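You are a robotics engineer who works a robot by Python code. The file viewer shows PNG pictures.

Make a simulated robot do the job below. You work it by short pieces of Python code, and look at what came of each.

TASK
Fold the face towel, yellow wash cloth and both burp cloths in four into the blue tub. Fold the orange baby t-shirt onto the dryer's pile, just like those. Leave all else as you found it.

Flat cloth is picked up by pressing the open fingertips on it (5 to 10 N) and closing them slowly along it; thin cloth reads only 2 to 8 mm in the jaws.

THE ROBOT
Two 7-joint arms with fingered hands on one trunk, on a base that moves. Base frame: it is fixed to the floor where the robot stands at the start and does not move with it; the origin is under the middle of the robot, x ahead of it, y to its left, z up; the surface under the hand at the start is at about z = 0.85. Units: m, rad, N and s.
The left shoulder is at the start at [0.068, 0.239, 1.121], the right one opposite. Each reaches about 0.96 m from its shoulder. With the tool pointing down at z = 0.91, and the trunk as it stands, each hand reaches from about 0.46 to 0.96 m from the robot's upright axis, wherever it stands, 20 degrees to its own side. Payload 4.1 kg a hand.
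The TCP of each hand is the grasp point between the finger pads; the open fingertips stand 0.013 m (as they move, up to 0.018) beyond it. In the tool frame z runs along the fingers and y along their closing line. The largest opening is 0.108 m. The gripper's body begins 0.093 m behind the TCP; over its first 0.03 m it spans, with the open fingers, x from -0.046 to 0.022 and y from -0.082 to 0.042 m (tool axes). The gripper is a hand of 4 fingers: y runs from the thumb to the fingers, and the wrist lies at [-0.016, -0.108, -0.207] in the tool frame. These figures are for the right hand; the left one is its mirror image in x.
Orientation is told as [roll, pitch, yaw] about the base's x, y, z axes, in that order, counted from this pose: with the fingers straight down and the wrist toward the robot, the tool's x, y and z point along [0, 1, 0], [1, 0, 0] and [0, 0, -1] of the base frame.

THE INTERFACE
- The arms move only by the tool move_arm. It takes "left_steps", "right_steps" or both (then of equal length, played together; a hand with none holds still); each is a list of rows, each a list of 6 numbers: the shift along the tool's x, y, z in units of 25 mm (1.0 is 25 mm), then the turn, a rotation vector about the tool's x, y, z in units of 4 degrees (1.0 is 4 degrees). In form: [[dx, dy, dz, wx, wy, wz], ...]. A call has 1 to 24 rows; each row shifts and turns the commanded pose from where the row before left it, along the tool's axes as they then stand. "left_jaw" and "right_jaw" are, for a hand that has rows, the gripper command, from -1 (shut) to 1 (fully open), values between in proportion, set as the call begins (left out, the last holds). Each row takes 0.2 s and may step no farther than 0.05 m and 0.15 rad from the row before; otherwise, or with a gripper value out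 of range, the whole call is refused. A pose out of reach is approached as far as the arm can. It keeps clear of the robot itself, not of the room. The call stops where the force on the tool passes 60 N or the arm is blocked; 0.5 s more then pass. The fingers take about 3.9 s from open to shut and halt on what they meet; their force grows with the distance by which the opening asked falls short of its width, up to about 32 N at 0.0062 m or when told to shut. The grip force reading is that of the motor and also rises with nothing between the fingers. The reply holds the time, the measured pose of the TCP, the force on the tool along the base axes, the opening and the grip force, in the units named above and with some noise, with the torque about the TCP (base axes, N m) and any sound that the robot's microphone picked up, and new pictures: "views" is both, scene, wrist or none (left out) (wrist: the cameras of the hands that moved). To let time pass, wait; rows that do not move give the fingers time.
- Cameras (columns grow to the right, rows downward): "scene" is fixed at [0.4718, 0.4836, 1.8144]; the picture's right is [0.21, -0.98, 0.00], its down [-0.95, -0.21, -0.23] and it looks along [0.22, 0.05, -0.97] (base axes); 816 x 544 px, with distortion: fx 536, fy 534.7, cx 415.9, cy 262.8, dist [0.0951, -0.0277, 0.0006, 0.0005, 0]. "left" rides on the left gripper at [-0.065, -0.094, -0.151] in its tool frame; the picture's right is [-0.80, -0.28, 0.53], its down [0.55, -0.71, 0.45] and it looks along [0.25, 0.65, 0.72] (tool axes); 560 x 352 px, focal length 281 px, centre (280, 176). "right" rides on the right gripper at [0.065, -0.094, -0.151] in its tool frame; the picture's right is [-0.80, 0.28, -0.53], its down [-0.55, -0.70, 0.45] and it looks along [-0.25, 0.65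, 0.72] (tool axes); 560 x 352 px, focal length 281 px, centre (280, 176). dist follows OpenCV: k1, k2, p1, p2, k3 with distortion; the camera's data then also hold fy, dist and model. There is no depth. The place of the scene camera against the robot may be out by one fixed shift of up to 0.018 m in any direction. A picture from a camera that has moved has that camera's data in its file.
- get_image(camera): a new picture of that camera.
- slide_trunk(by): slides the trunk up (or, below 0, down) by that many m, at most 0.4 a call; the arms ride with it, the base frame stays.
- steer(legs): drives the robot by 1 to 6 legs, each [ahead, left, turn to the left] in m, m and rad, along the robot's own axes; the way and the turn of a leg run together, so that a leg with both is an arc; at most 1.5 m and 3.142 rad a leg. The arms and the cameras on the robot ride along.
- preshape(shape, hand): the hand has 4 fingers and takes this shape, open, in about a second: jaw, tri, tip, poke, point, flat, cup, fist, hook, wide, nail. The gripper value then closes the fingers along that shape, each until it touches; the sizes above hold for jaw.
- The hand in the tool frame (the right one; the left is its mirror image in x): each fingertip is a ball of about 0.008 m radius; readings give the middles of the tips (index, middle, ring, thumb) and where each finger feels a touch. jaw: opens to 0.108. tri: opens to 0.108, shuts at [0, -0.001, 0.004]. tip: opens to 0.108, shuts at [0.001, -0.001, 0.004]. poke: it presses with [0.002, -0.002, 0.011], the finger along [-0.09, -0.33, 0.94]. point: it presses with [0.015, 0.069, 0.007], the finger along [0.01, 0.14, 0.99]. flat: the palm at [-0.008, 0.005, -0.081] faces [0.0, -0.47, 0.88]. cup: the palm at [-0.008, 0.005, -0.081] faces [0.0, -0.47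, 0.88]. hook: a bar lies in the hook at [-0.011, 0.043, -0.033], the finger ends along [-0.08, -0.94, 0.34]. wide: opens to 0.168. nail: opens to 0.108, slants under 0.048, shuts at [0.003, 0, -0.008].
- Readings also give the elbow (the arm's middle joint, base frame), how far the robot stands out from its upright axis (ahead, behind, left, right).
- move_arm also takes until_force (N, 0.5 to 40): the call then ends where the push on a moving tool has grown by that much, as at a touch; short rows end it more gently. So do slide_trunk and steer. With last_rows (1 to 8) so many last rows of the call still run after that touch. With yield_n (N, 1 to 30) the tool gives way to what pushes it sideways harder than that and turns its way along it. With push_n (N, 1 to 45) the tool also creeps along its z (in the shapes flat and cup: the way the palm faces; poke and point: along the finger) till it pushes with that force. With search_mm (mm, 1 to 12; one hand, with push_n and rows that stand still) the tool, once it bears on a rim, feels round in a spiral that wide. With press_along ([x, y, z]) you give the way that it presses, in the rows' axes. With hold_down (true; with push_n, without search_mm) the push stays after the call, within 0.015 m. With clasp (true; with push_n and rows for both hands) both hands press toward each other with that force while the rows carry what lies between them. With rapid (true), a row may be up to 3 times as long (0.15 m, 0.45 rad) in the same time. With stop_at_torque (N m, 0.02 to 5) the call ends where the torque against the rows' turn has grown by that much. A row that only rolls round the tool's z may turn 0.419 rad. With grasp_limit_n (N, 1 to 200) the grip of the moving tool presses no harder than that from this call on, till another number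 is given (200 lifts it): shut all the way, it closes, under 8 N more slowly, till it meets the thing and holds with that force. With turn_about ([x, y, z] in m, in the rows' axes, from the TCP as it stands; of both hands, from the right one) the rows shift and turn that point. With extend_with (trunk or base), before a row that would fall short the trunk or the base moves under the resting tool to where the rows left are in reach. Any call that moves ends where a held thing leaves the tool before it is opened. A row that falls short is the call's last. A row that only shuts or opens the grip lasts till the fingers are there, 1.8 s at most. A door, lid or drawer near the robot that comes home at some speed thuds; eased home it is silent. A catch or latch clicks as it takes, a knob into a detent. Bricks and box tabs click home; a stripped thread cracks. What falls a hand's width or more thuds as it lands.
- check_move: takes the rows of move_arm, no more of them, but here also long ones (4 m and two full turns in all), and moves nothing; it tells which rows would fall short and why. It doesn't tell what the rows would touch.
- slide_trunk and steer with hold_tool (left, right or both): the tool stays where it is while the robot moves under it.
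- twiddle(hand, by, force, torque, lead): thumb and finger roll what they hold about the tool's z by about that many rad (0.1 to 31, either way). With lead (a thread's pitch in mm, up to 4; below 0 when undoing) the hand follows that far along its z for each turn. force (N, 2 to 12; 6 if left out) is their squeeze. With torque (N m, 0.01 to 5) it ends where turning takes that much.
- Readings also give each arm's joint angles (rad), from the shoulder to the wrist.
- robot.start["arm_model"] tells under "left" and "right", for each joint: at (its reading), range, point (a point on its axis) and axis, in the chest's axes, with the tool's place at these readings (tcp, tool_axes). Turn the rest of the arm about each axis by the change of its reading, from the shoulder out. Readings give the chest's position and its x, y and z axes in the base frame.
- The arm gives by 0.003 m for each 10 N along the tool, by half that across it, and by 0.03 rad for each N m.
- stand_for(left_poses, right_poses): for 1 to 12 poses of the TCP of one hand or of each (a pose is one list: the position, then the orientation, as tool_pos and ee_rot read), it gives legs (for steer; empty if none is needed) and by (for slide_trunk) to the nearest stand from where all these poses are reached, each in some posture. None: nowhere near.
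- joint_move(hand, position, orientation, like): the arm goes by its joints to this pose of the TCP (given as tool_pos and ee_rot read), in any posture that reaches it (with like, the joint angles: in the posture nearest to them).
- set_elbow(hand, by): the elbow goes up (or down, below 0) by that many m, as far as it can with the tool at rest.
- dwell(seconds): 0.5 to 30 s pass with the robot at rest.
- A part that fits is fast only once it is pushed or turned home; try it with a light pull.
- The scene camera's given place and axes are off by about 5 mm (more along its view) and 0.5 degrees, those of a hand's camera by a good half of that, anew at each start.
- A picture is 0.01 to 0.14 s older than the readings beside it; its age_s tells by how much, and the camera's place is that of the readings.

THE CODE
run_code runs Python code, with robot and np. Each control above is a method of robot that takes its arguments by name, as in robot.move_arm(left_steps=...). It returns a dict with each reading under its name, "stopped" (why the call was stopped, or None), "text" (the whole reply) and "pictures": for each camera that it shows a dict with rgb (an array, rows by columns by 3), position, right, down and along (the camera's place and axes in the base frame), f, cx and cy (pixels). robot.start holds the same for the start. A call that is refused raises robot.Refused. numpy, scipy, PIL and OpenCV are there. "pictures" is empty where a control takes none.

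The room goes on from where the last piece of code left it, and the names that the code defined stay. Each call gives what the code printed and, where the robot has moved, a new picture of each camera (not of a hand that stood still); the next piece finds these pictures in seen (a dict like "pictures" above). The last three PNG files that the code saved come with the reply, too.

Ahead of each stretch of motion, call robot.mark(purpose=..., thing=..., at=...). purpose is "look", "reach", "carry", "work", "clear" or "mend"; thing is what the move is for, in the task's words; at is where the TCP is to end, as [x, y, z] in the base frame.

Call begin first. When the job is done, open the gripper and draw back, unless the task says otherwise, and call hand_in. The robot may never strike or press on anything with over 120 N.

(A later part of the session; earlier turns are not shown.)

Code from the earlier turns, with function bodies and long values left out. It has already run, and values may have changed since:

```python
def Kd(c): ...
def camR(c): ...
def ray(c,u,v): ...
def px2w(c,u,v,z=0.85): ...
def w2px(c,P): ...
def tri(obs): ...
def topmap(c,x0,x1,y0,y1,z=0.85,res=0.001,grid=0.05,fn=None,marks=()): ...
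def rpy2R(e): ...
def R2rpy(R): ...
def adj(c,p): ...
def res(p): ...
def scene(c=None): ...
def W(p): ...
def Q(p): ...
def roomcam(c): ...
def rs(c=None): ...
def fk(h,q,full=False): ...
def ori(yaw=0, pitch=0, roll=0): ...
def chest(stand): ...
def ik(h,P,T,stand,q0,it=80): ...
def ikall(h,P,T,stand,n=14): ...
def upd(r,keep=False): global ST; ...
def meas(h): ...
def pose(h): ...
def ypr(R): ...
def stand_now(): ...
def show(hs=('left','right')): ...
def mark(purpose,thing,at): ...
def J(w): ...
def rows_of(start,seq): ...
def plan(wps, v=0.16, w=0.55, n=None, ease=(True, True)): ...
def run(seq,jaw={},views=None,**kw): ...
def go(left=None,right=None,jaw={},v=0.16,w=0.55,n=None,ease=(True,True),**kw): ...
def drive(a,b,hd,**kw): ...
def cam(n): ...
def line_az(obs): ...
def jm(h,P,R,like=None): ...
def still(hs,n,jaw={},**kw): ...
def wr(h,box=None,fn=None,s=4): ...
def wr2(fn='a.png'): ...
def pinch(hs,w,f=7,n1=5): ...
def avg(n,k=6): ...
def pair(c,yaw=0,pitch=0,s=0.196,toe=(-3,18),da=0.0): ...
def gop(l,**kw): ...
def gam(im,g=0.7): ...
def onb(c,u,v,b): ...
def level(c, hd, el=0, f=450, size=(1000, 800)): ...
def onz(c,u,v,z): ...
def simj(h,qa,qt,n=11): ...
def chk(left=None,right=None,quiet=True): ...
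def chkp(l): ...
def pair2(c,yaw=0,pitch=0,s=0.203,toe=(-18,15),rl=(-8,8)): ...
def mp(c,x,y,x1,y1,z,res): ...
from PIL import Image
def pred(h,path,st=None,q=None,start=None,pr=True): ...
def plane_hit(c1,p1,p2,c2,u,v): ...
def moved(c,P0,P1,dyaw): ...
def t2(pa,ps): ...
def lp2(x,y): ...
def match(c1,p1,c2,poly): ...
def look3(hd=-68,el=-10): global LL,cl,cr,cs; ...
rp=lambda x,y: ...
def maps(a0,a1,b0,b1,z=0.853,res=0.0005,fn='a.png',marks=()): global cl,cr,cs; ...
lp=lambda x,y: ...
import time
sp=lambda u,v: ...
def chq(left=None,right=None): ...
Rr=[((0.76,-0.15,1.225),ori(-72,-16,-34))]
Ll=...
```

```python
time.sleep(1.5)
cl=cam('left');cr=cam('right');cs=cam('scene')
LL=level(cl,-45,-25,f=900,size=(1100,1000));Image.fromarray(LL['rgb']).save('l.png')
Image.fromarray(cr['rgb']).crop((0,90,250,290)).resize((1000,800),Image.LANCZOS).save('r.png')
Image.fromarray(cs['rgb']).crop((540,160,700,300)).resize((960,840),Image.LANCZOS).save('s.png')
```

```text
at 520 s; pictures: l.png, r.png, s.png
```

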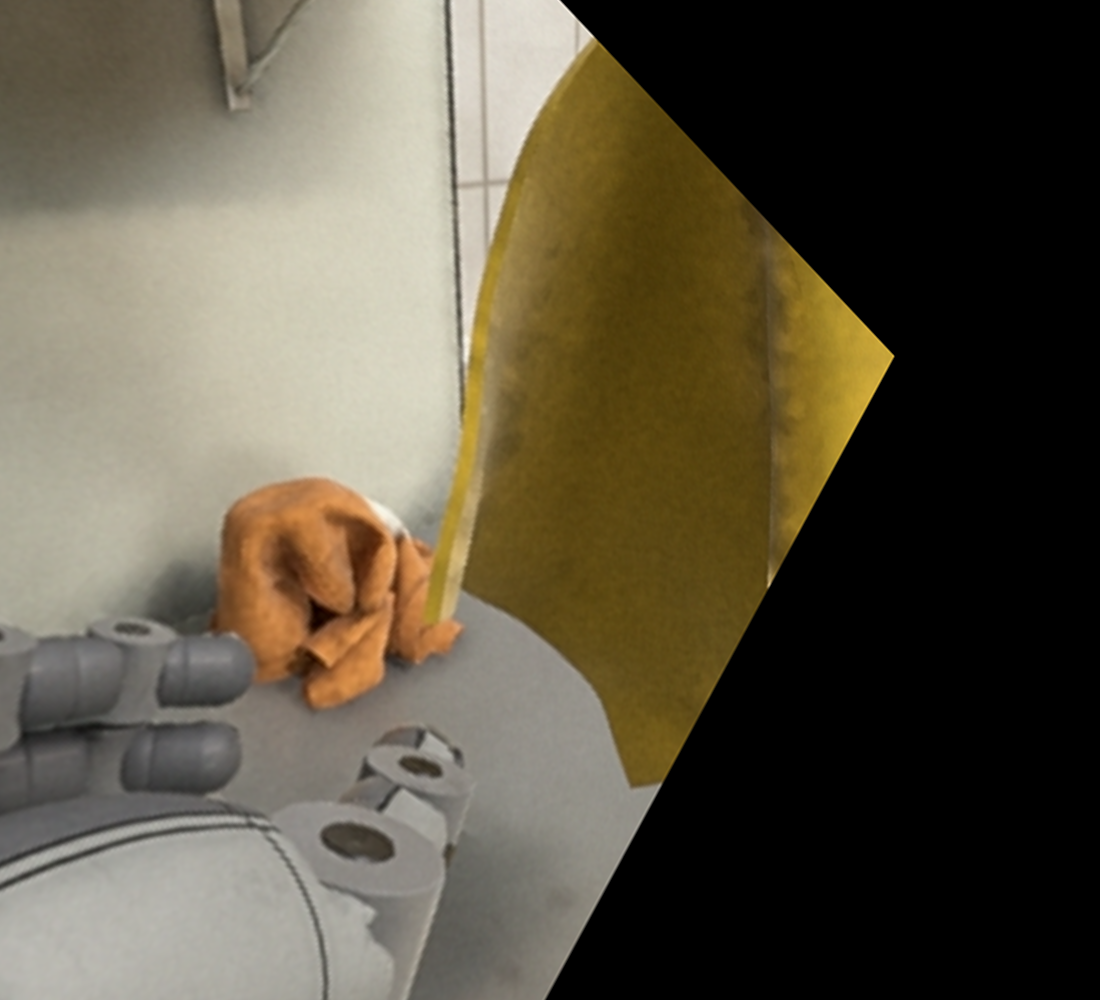

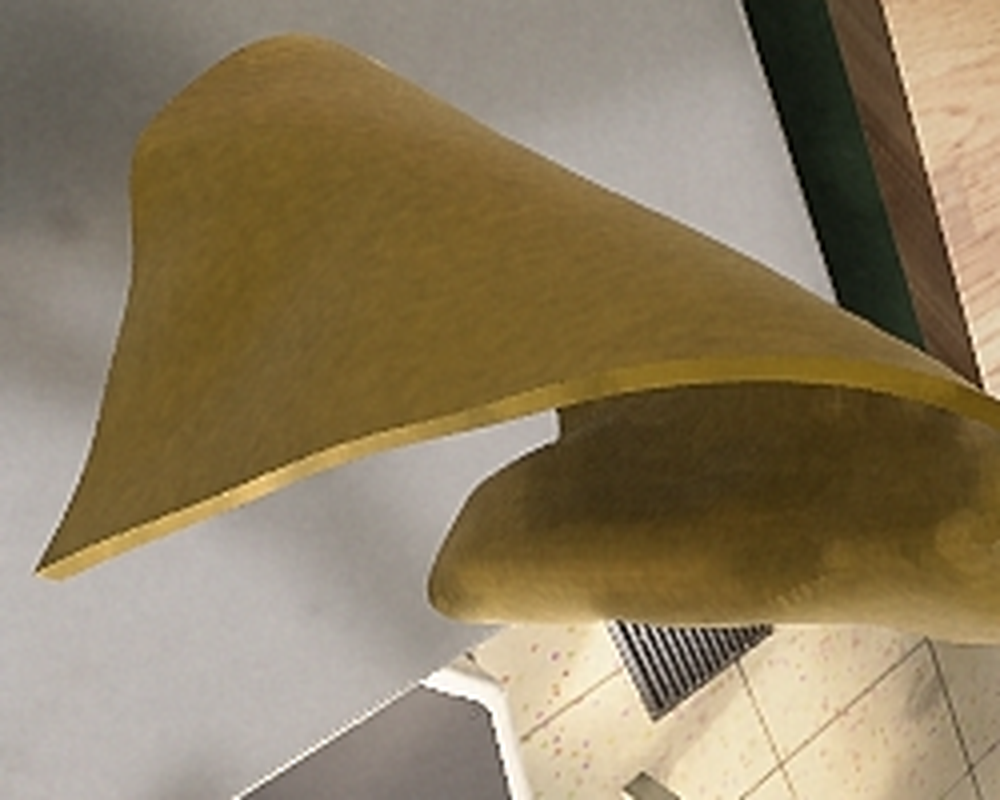

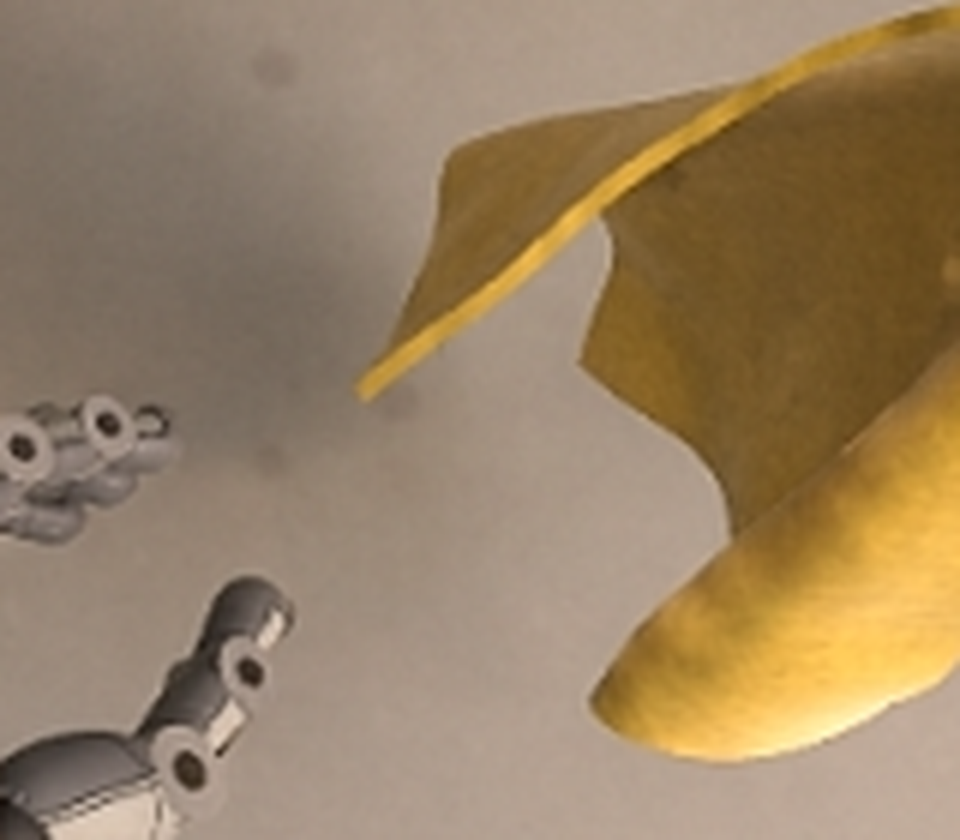

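```python
sp=lambda u,v:(540+u/6-0.4,160+v/6-0.4);rp=lambda u,v:(u/4-0.4,90+v/4-0.4)
A,e=tri([(LL,433,620),(cs,*sp(361,395)),(cr,*rp(48,576))]);print(A,e)
print(tri([(LL,433,620),(cr,*rp(48,576))]))
topS=[sp(361,395),sp(480,305),sp(600,195),sp(740,100)]
for p in [(440,570),(455,500),(470,420)]: print('top',match(LL,p,cs,topS))
botR=[rp(40,572),rp(85,470),rp(130,300),rp(135,150)]
for p in [sp(385,355),sp(410,300),sp(435,230)]: print('bot',match(cs,p,cr,botR))
```

```text
[ 0.7808 -0.0457  1.0579] [0.0012844128433247342, 0.0006788394117886162, 0.0019255085735033187]
(array([ 0.7811, -0.0455,  1.0578]), [0.0015986767268608224, 0.0015986767268609415])
top (array([ 0.7834, -0.0526,  1.0698]), 0.0002, array([607., 220.]))
top (array([ 0.7874, -0.0617,  1.0858]), 0.0, array([616., 213.]))
top (array([ 0.7951, -0.0745,  1.1032]), 0.0, array([629., 202.]))
bot (array([ 0.8093, -0.0866,  0.9785]), 0.0009, array([ 32., 165.]))
bot (array([ 0.8148, -0.0831,  1.0106]), 0.0011, array([ 32., 165.]))
bot (array([ 0.8216, -0.0785,  1.0472]), 0.0006, array([ 32., 165.]))
at 520 s; pictures: none, as the robot has not moved
```

```python
Ll=[((0.769,-0.027,1.069),ori(30,0,-67)),((0.7915,-0.062,1.0655),ori(34,0,-66))]
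if chk(left=Ll):
    mark('reach','yellow wash cloth',Ll[-1][0])
    go(left=Ll,v=0.06,w=0.3);show(['left'])
    wr('left',fn='a.png')
    cs=cam('scene');Image.fromarray(cs['rgb']).crop((540,160,700,300)).resize((960,840),Image.LANCZOS).save('s.png')
```

```text
t 522.1 stop None stand [  0.166   0.022 -12.086   1.2  ]
  left [ 0.7915 -0.0626  1.0665] [ 34.1   0.1 -66.5] w 0.0273 g 0.1 F [-1.2  3.2  2.8] elb [0.52 0.26 0.89] q [ 0.53  0.3  -0.7   2.24 -0.31 -1.53  2.11]
at 522 s; pictures: scene, left, a.png, s.png
```

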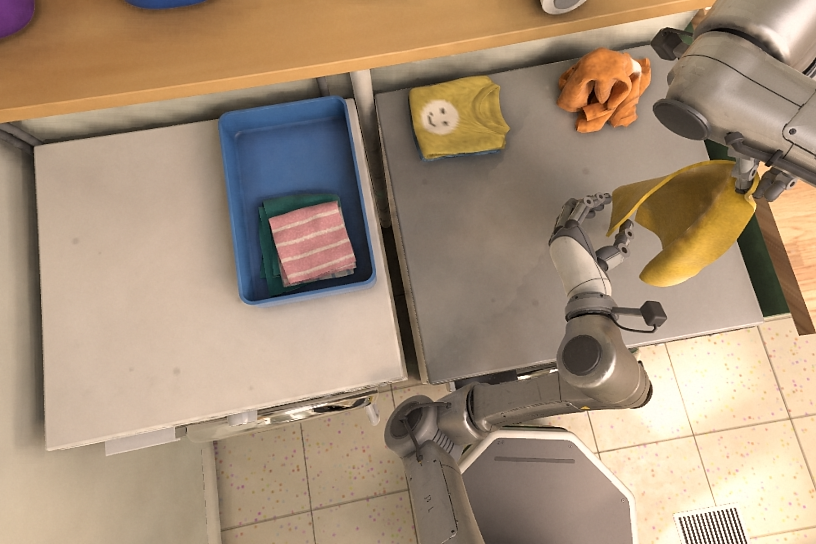

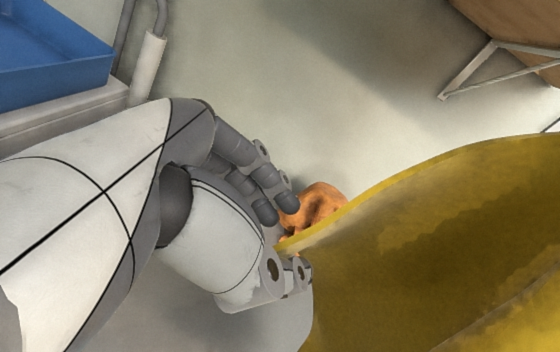

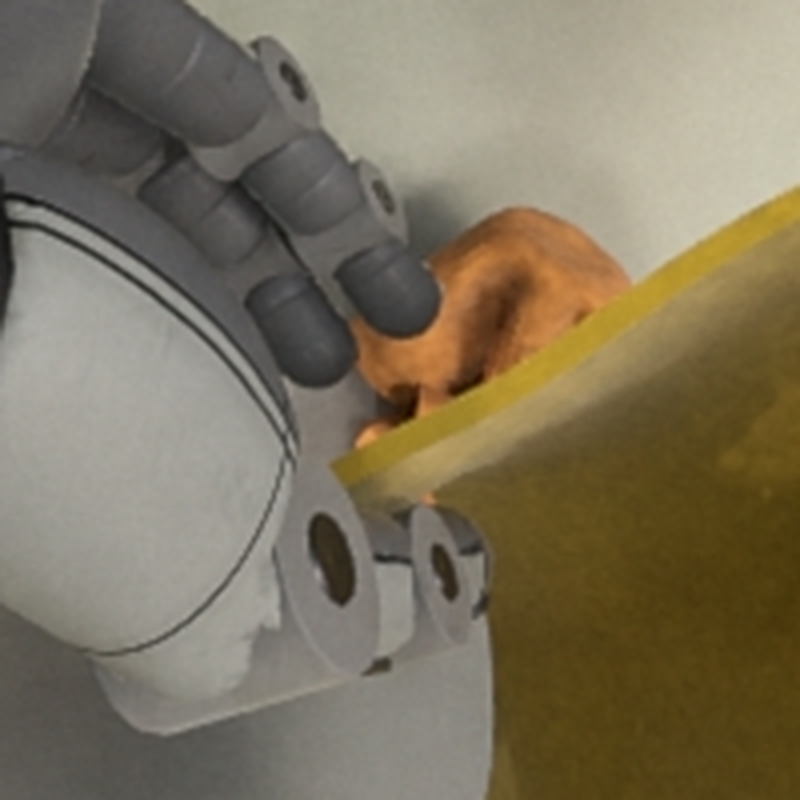

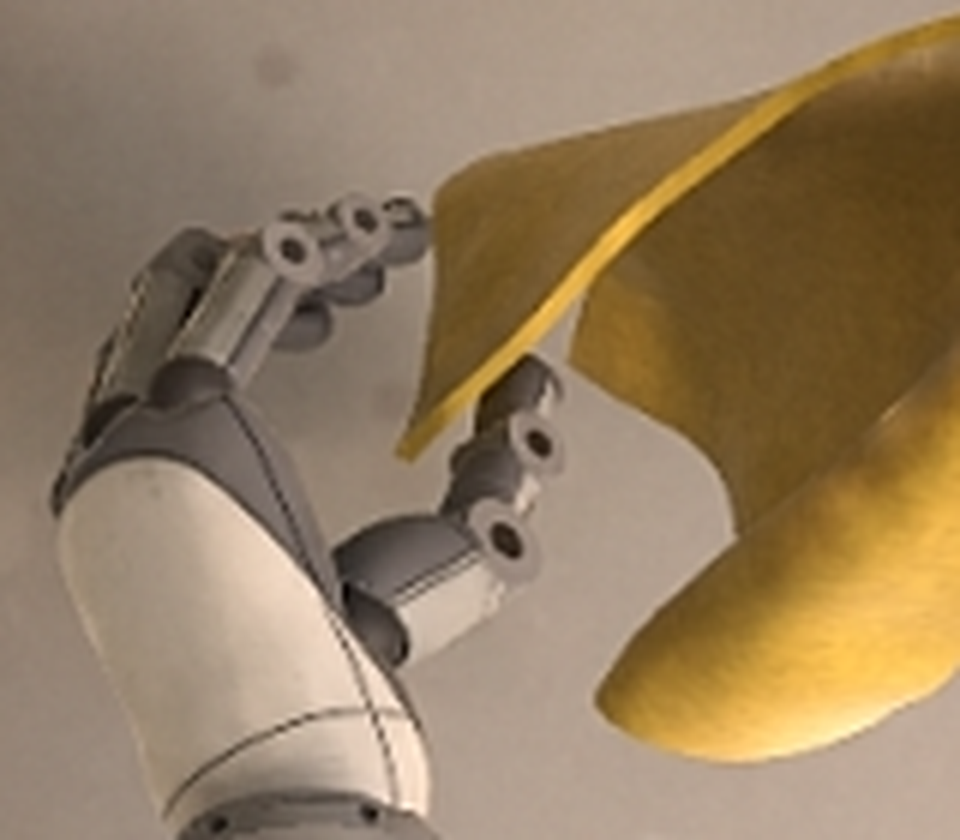

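```python
still(['left'],5,jaw={'left':0});show(['left'])
wr('left',fn='a.png')
PL0,RL0=pose('left');PR0,RR0=pose('right')
end=pair2((0.775,0.045,1.15),0,0,s=0.195,toe=(-16,15))
path=[(((0.785,0.0,1.09),ori(18,0,-52)),((0.765,-0.13,1.215),ori(-45,-12,-25))),
      (((0.78,0.075,1.125),ori(0,0,-30)),((0.77,-0.095,1.19),ori(-14,-6,-10))),end]
print([np.linalg.norm(np.array(p[0][0])-np.array(p[1][0])) for p in path],chkp(path))
pred('left',[p[0] for p in path]);pred('right',[p[1] for p in path])
```

```text
t 525.4 stop None stand [  0.166   0.022 -12.086   1.2  ]
  left [ 0.7914 -0.0623  1.0665] [ 34.1   0.1 -66.5] w 0.0 g 31.6 F [-1.2  3.3  2.8] elb [0.52 0.26 0.89] q [ 0.53  0.3  -0.7   2.24 -0.31 -1.53  2.11]
[np.float64(0.18145247311624055), np.float64(0.1822772613355818), np.float64(0.195)] True
left [ 0.61  0.54 -0.47  2.4   0.3  -1.64  1.84] 0.0 elb [0.57 0.34 0.95] wr [0.63 0.13 1.2 ]
left [ 0.76  0.81 -0.27  2.37  0.92 -1.76  1.49] 0.0 elb [0.6  0.42 1.05] wr [0.67 0.19 1.3 ]
left [ 0.88  0.99 -0.25  2.32  1.18 -1.85  1.09] 0.0 elb [0.61 0.46 1.12] wr [0.68 0.22 1.35]
right [ 2.34  0.44 -1.96  1.42  2.08 -1.64  1.51] 0.0 elb [ 0.49 -0.23  1.49] wr [ 0.77 -0.03  1.43]
right [ 2.35  0.64 -1.91  1.83  1.75 -1.17  1.5 ] 0.0 elb [ 0.47 -0.3   1.5 ] wr [ 0.69 -0.05  1.41]
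right [ 2.14  0.82 -1.85  2.    1.43 -0.69  1.37] 0.0 elb [ 0.48 -0.38  1.45] wr [ 0.68 -0.12  1.35]
at 526 s; pictures: scene, left, a.png
```

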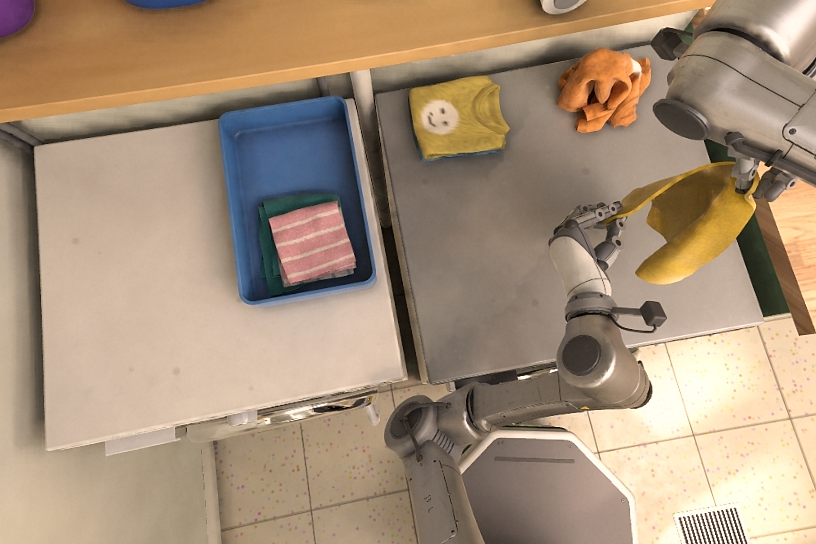

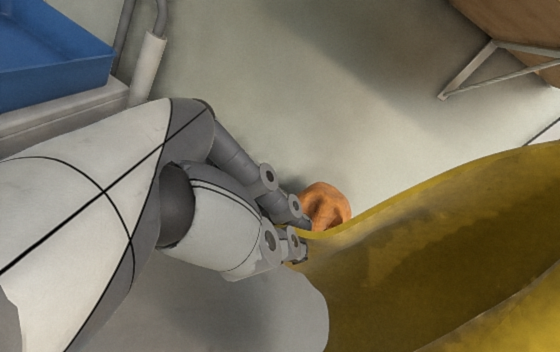

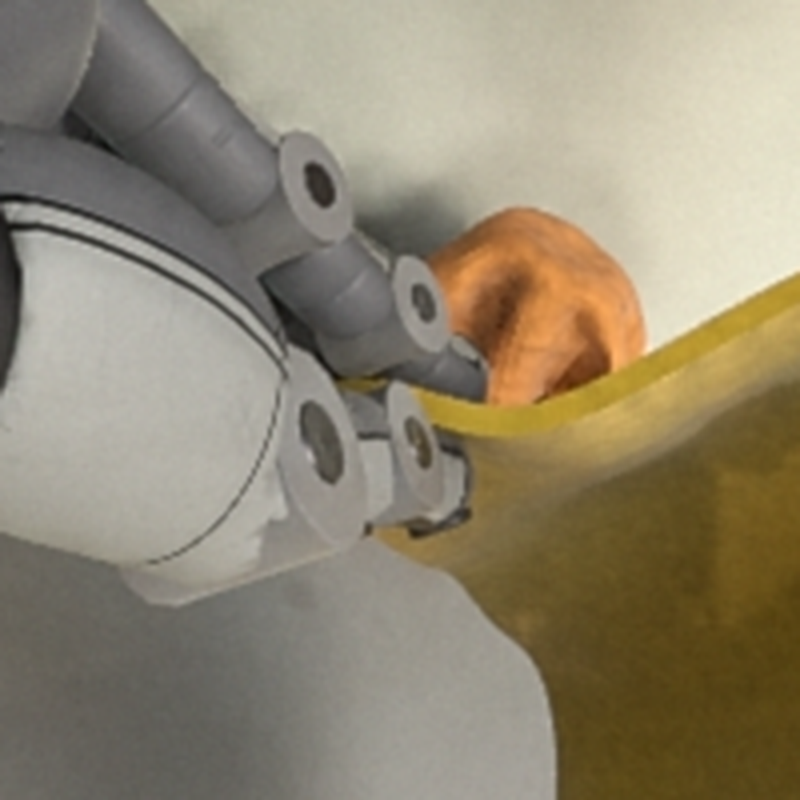

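```python
mark('work','yellow wash cloth',end[0][0])
gop(path,v=0.12,w=0.5);show()
cl=cam('left');cr=cam('right')
a=level(cl,-40,-55,f=420,size=(800,800));b=level(cr,40,-55,f=420,size=(800,800))
im=Image.new('RGB',(1600,800));im.paste(Image.fromarray(a['rgb']),(0,0));im.paste(Image.fromarray(b['rgb']),(800,0));im.save('a.png')
```

```text
t 529.9 stop None stand [  0.166   0.022 -12.086   1.202]
  left [0.7758 0.1426 1.1509] [-16.1  -0.3  -8. ] w 0.0 g 32.3 F [ 1.1 -1.1 -0.9] elb [0.59 0.48 1.16] q [ 0.91  1.13 -0.34  2.32  1.24 -1.71  1.12]
  right [ 0.7754 -0.0514  1.1511] [14.9  0.3  8.3] w 0.0 g 31.9 F [-1.8  1.9  1.5] elb [ 0.47 -0.38  1.46] q [ 2.15  0.81 -1.86  2.    1.4  -0.67  1.4 ]
at 530 s; pictures: scene, right, left, a.png
```

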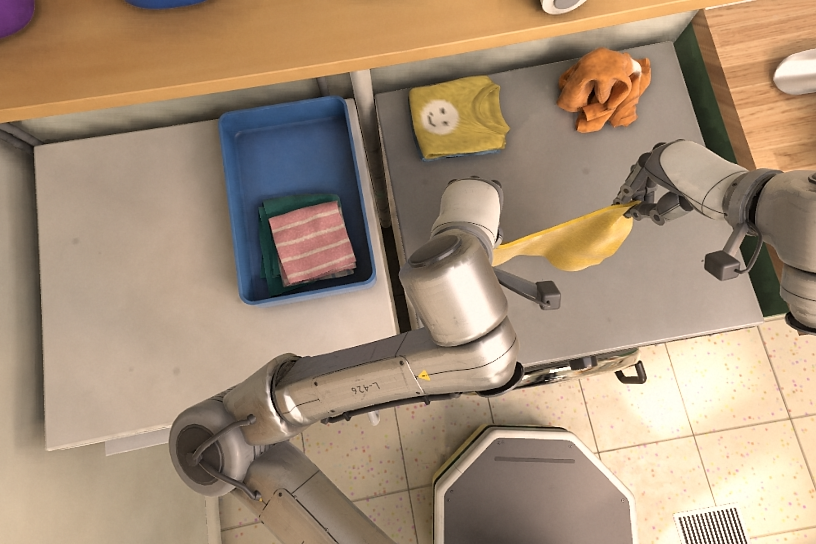

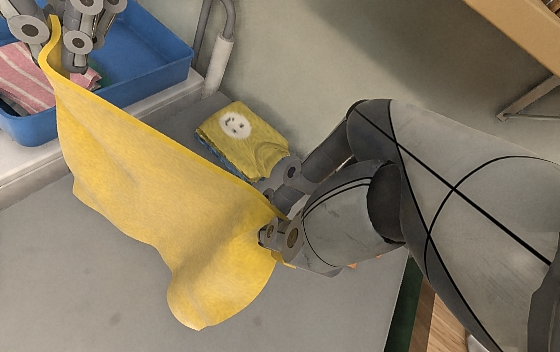

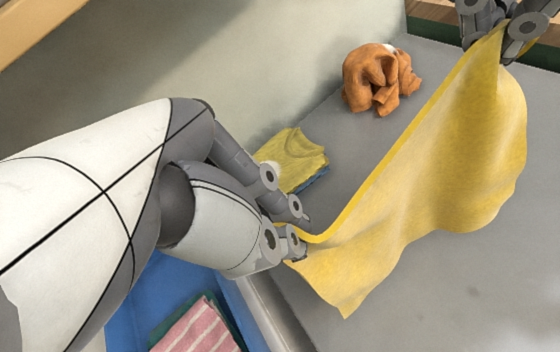

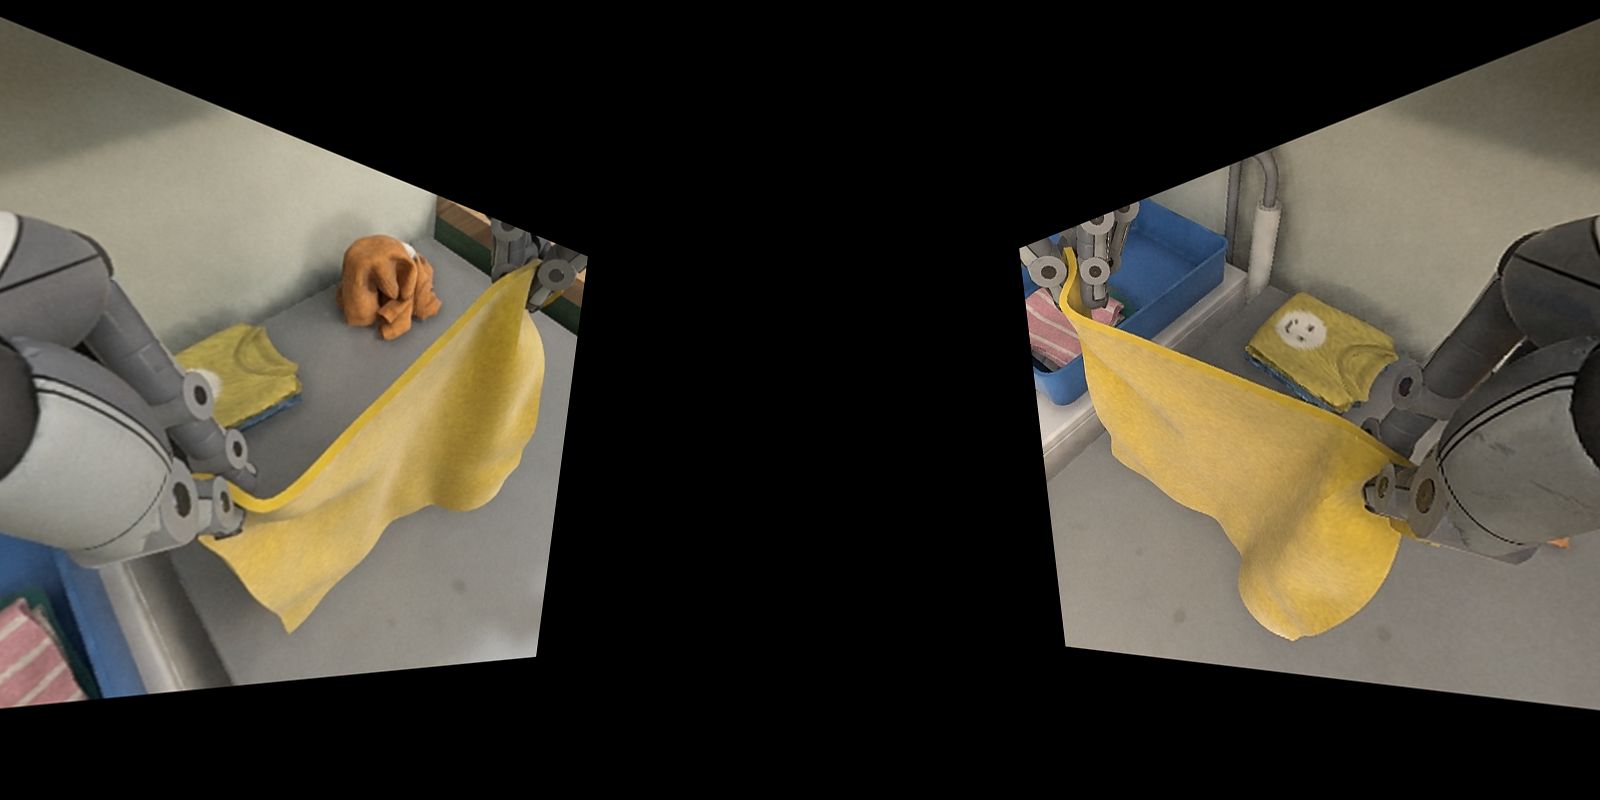

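```python
time.sleep(1.0)
cl=avg('left',3);cr=avg('right',3);cs=avg('scene',3)
a=level(cl,-45,-58,f=900,size=(1000,1000));b=level(cr,40,-62,f=800,size=(1000,1000))
Image.fromarray(a['rgb']).save('l.png');Image.fromarray(b['rgb']).save('r.png')
Image.fromarray(cs['rgb']).crop((480,170,680,300)).resize((1200,780),Image.LANCZOS).save('s.png');LA,LB=a,b
```

```text
at 531 s; pictures: l.png, r.png, s.png
```

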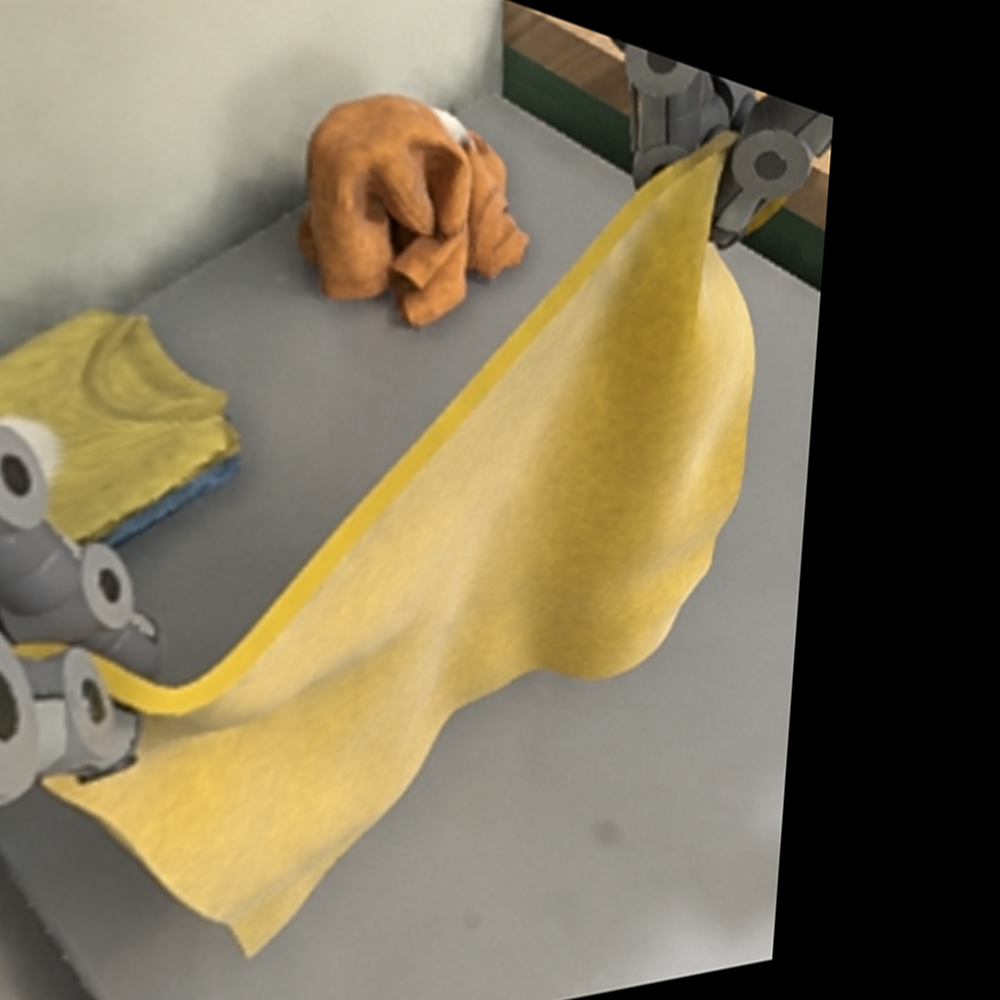

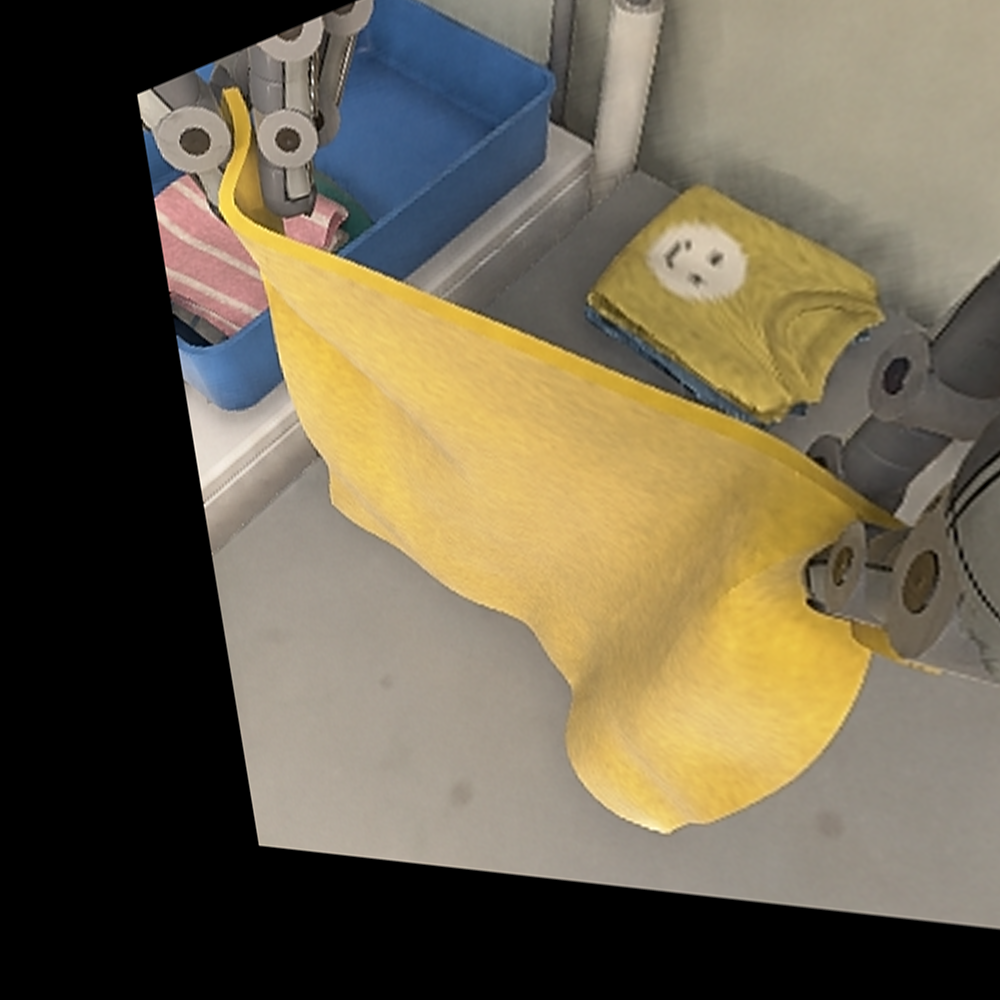

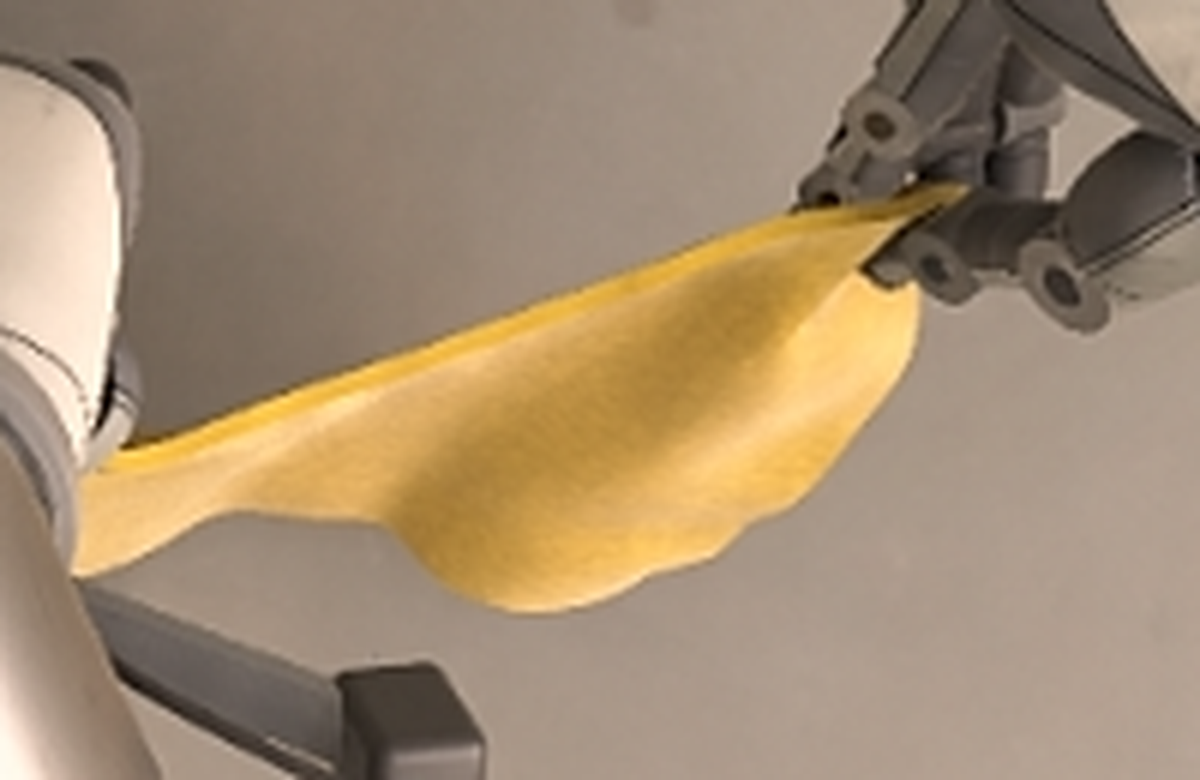

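```python
mark('work','yellow wash cloth',(0.778,-0.055,1.135))
upd(robot.set_elbow(hand='right',by=-0.27),keep=True);show(['right'])
p=[pair2((0.778,0.045,1.135),0,0,s=0.198,toe=(-16,4),rl=(-14,-13))]
if chkp(p):
    gop(p,v=0.08,w=0.35);show();time.sleep(1.0)
    cl=avg('left',2);cr=avg('right',2);cs=avg('scene',2)
    a=level(cl,-45,-58,f=800,size=(1000,1000));b=level(cr,30,-66,f=700,size=(1000,1000))
    Image.fromarray(a['rgb']).save('l.png');Image.fromarray(b['rgb']).save('r.png')
    Image.fromarray(cs['rgb']).crop((480,170,680,300)).resize((1200,780),Image.LANCZOS).save('s.png');LA,LB=a,b
```

```text
t 532.5 stop None stand [  0.166   0.022 -12.086   1.201]
  right [ 0.7752 -0.0524  1.1504] [14.8  0.3  8.4] w 0.0 g 32.2 F [-1.6  1.2 -1.4] elb [ 0.55 -0.4   1.18] q [ 1.36  0.56 -0.81  1.98  1.08 -1.59  1.1 ]
t 534.6 stop None stand [  0.166   0.022 -12.086   1.201]
  left [0.7782 0.1442 1.1341] [-15.9  -0.2 -13.7] w 0.0 g 32.0 F [ 0.9  0.5 -0.3] elb [0.57 0.49 1.13] q [ 0.81  1.13 -0.28  2.32  1.24 -1.62  1.12]
  right [ 0.7786 -0.0532  1.1352] [  4.2  -0.2 -13.2] w 0.0 g 31.7 F [-1.4 -0.4 -0.7] elb [ 0.57 -0.35  1.26] q [ 1.6   0.51 -1.13  1.92  1.03 -1.77  1.27]
at 536 s; pictures: scene, right, left, l.png, r.png, s.png
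```

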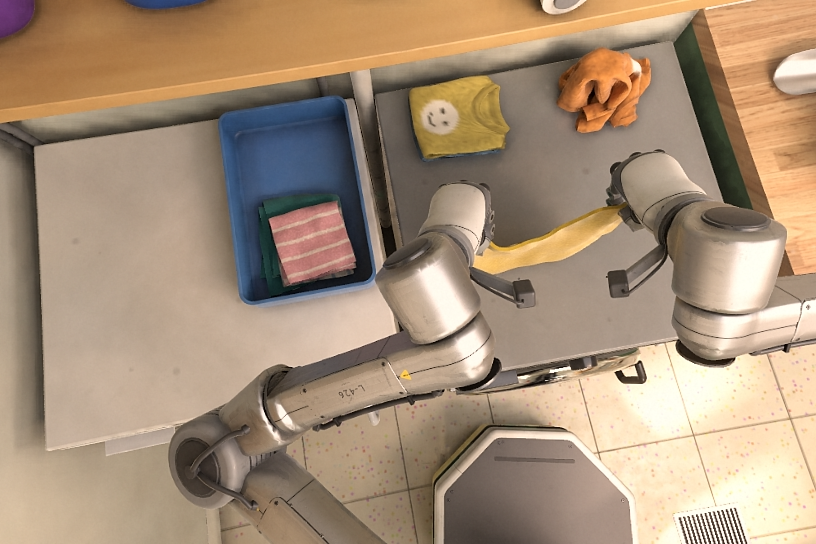

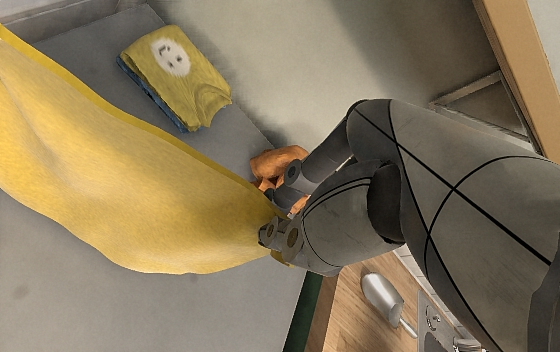

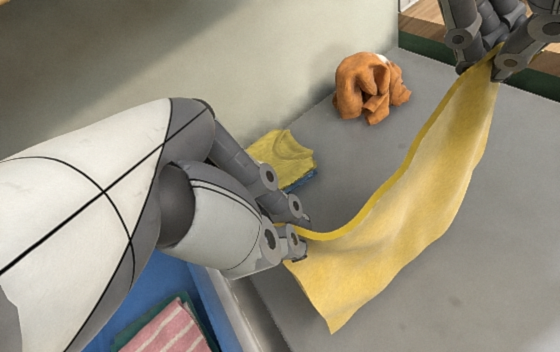

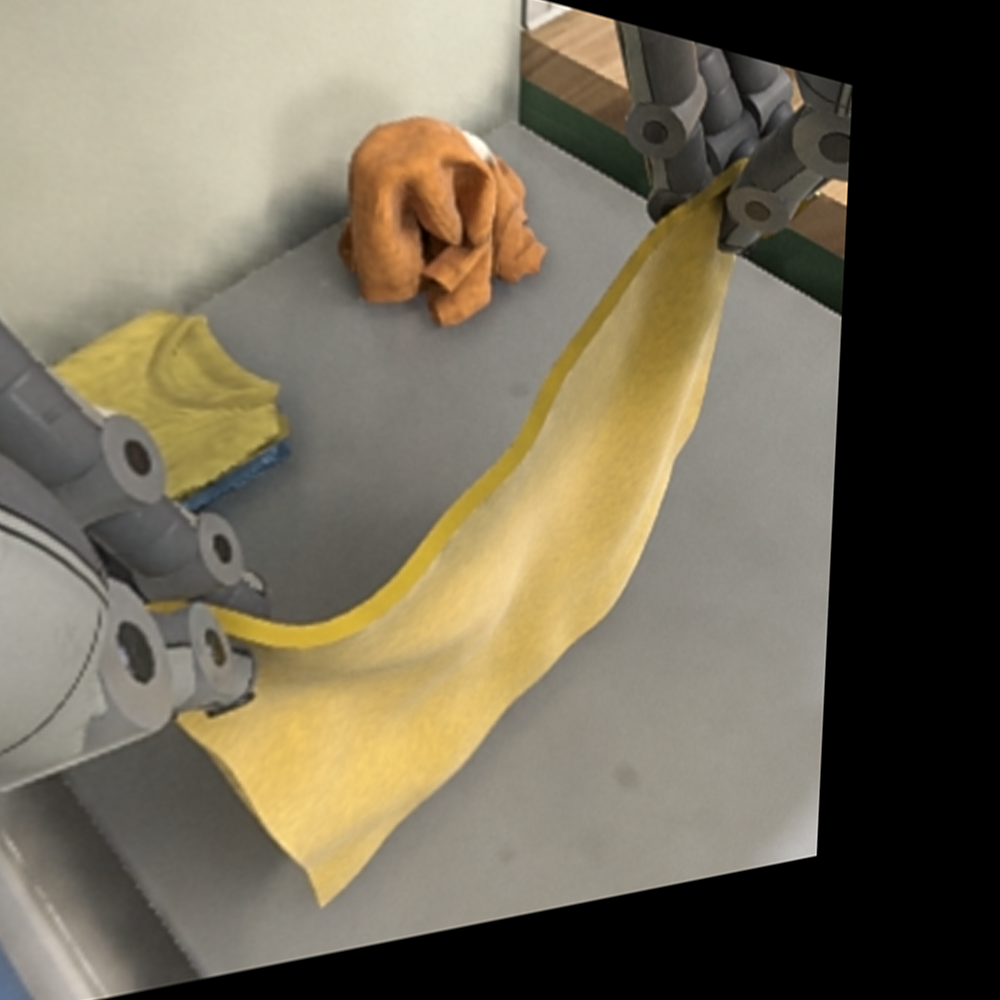

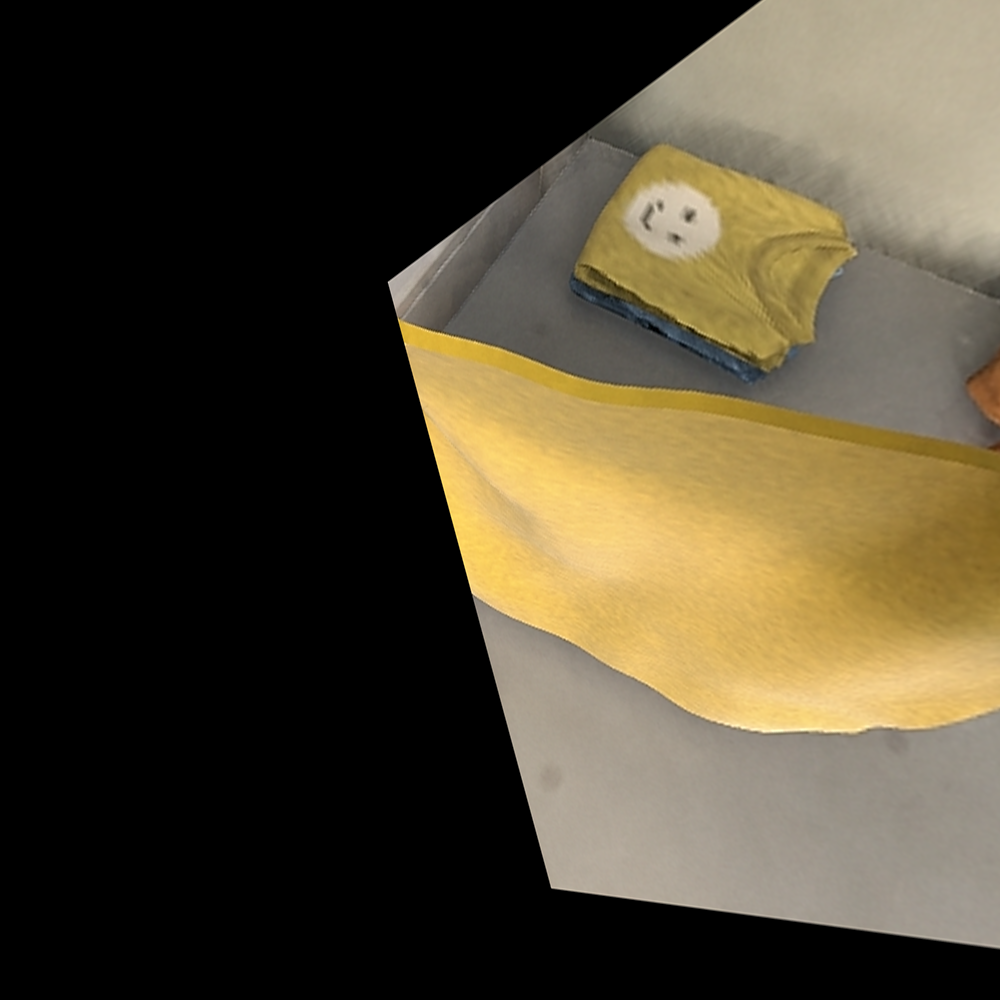

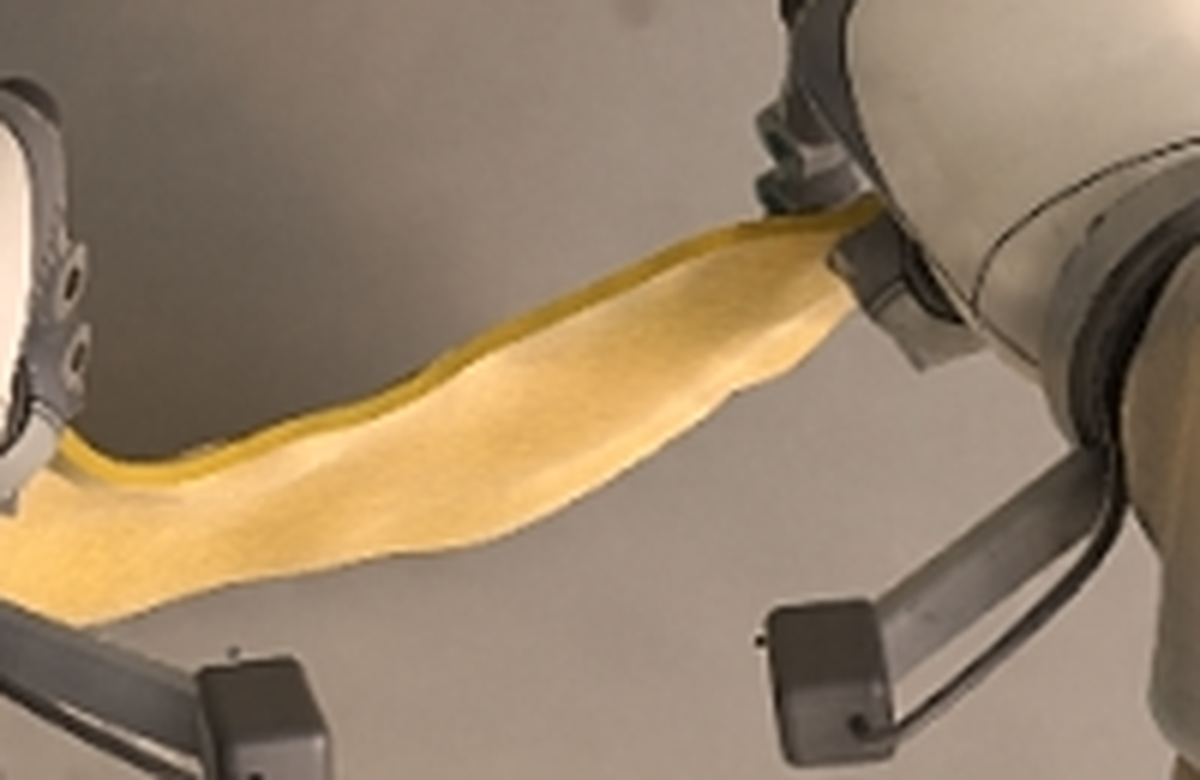

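```python
for P in [(0.778,-0.075,0.90),(0.81,-0.06,0.90),(0.75,-0.075,0.90),(0.778,0.17,0.90),(0.778,0.05,0.89),(0.778,-0.075,1.0)]:
    print(P,np.round((w2px(cs,np.array(P))-[480,170])*6),np.round(w2px(LA,np.array(P))),np.round(w2px(cr,np.array(P))))
sp=lambda u,v:(480+u/6-0.4,170+v/6-0.4)
polyS=[sp(80,625),sp(230,585),sp(400,553),sp(460,545),sp(600,480),sp(735,392),sp(790,365),sp(850,315)]
for p in [(323,905),(395,828),(460,765),(515,700),(610,610),(655,520),(675,460),(705,390),(725,290)]:
    print(p,match(LA,p,cs,polyS))
Image.fromarray(cr['rgb']).crop((0,130,330,330)).resize((1320,800),Image.LANCZOS).save('r.png')
```

```text
(0.778, -0.075, 0.9) [[634. 481.]] [[653. 537.]] [[155. 279.]]
(0.81, -0.06, 0.9) [[556. 386.]] [[593. 519.]] [[162. 250.]]
(0.75, -0.075, 0.9) [[659. 573.]] [[692. 568.]] [[140. 301.]]
(0.778, 0.17, 0.9) [[-191.  627.]] [[310. 869.]] [[-57. 131.]]
(0.778, 0.05, 0.89) [[206. 563.]] [[497. 694.]] [[ 61. 216.]]
(0.778, -0.075, 1.0) [[755. 386.]] [[688. 431.]] [[196. 272.]]
(323, 905) (array([0.7046, 0.1507, 1.2096]), 0.0053, array([493., 274.]))
(395, 828) (array([0.718 , 0.1383, 1.1413]), 0.0042, array([493., 274.]))
(460, 765) (array([0.777 , 0.0808, 0.8344]), 0.0, array([493., 274.]))
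(515, 700) (array([0.7812, 0.0321, 0.8343]), 0.0, array([518., 267.]))
(610, 610) (array([ 0.7638, -0.0155,  0.9178]), 0.0021, array([556., 260.]))
(655, 520) (array([ 0.7628, -0.0343,  0.9866]), 0.0011, array([580., 250.]))
(675, 460) (array([0.7322, 0.0309, 1.1303]), 0.0, array([570., 254.]))
(705, 390) (array([ 0.7476, -0.0087,  1.111 ]), 0.0, array([592., 242.]))
(725, 290) (array([0.7064, 0.0895, 1.2437]), 0.0, array([552., 261.]))
at 536 s; pictures: r.png
```

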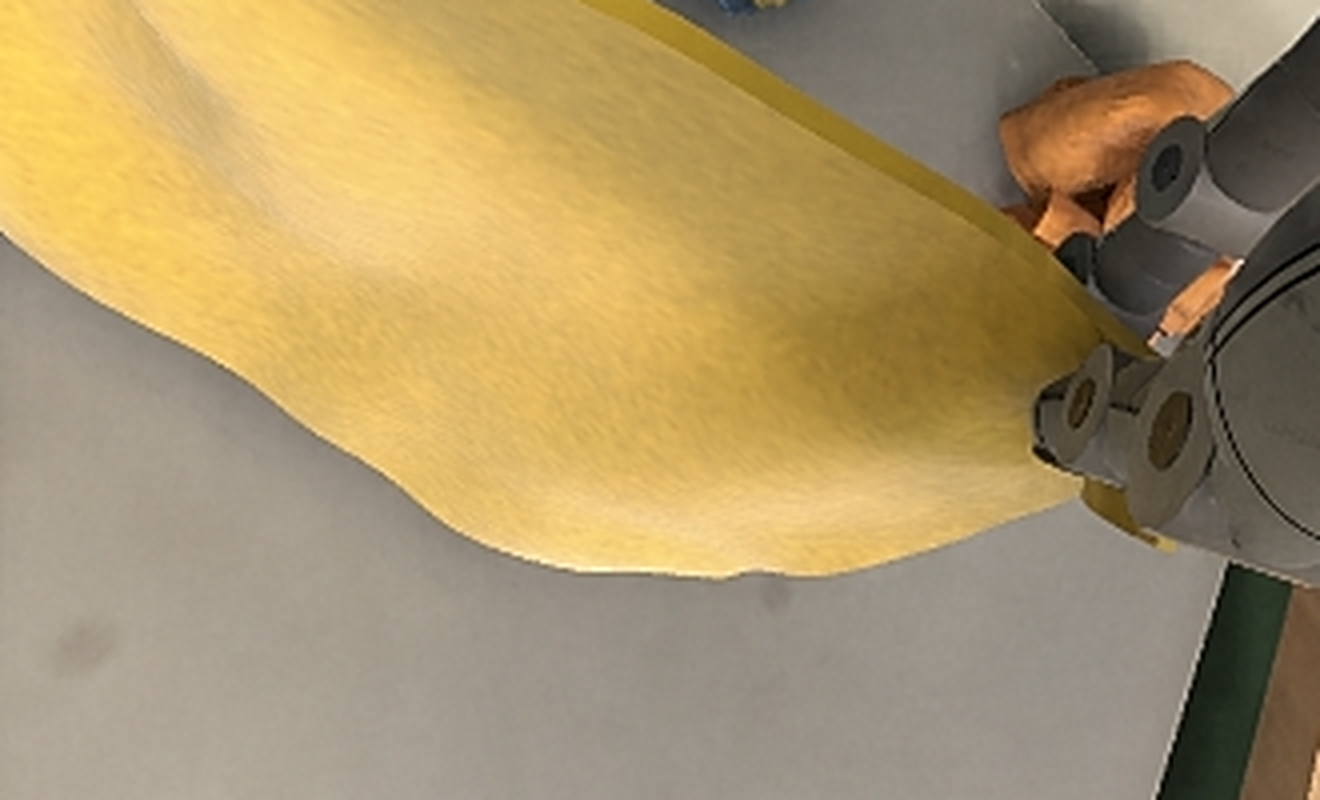

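```python
def view_hang():
    global cl,cr,cs,LA,LB
    cl=avg('left',2);cr=avg('right',2);cs=avg('scene',2)
    LA=level(cl,-45,-58,f=800,size=(1000,1000));Image.fromarray(LA['rgb']).save('l.png')
    Image.fromarray(cr['rgb']).crop((0,100,350,352)).resize((1050,756),Image.LANCZOS).save('r.png')
    Image.fromarray(cs['rgb']).crop((460,170,680,300)).resize((1320,780),Image.LANCZOS).save('s.png')
p=[pair2((0.78,0.045,1.13),0,0,s=0.207,toe=(-14,-15),rl=(-16,-8))]
if chkp(p):
    mark('work','yellow wash cloth',p[0][1][0])
    gop(p,v=0.08,w=0.35);show();time.sleep(1.0);view_hang()
```

```text
t 537.5 stop None stand [  0.166   0.022 -12.086   1.201]
  left [0.7802 0.1485 1.1306] [-14.1   0.2 -16. ] w 0.0 g 32.3 F [ 0.9 -0.8  0.6] elb [0.57 0.5  1.13] q [ 0.77  1.13 -0.25  2.32  1.22 -1.6   1.14]
  right [ 0.7801 -0.0587  1.1296] [-15.1   0.3  -8.2] w 0.0 g 32.0 F [-0.2  0.5 -0.5] elb [ 0.56 -0.34  1.31] q [ 1.74  0.54 -1.3   1.89  1.17 -1.75  1.67]
at 538 s; pictures: scene, right, left, l.png, r.png, s.png
```

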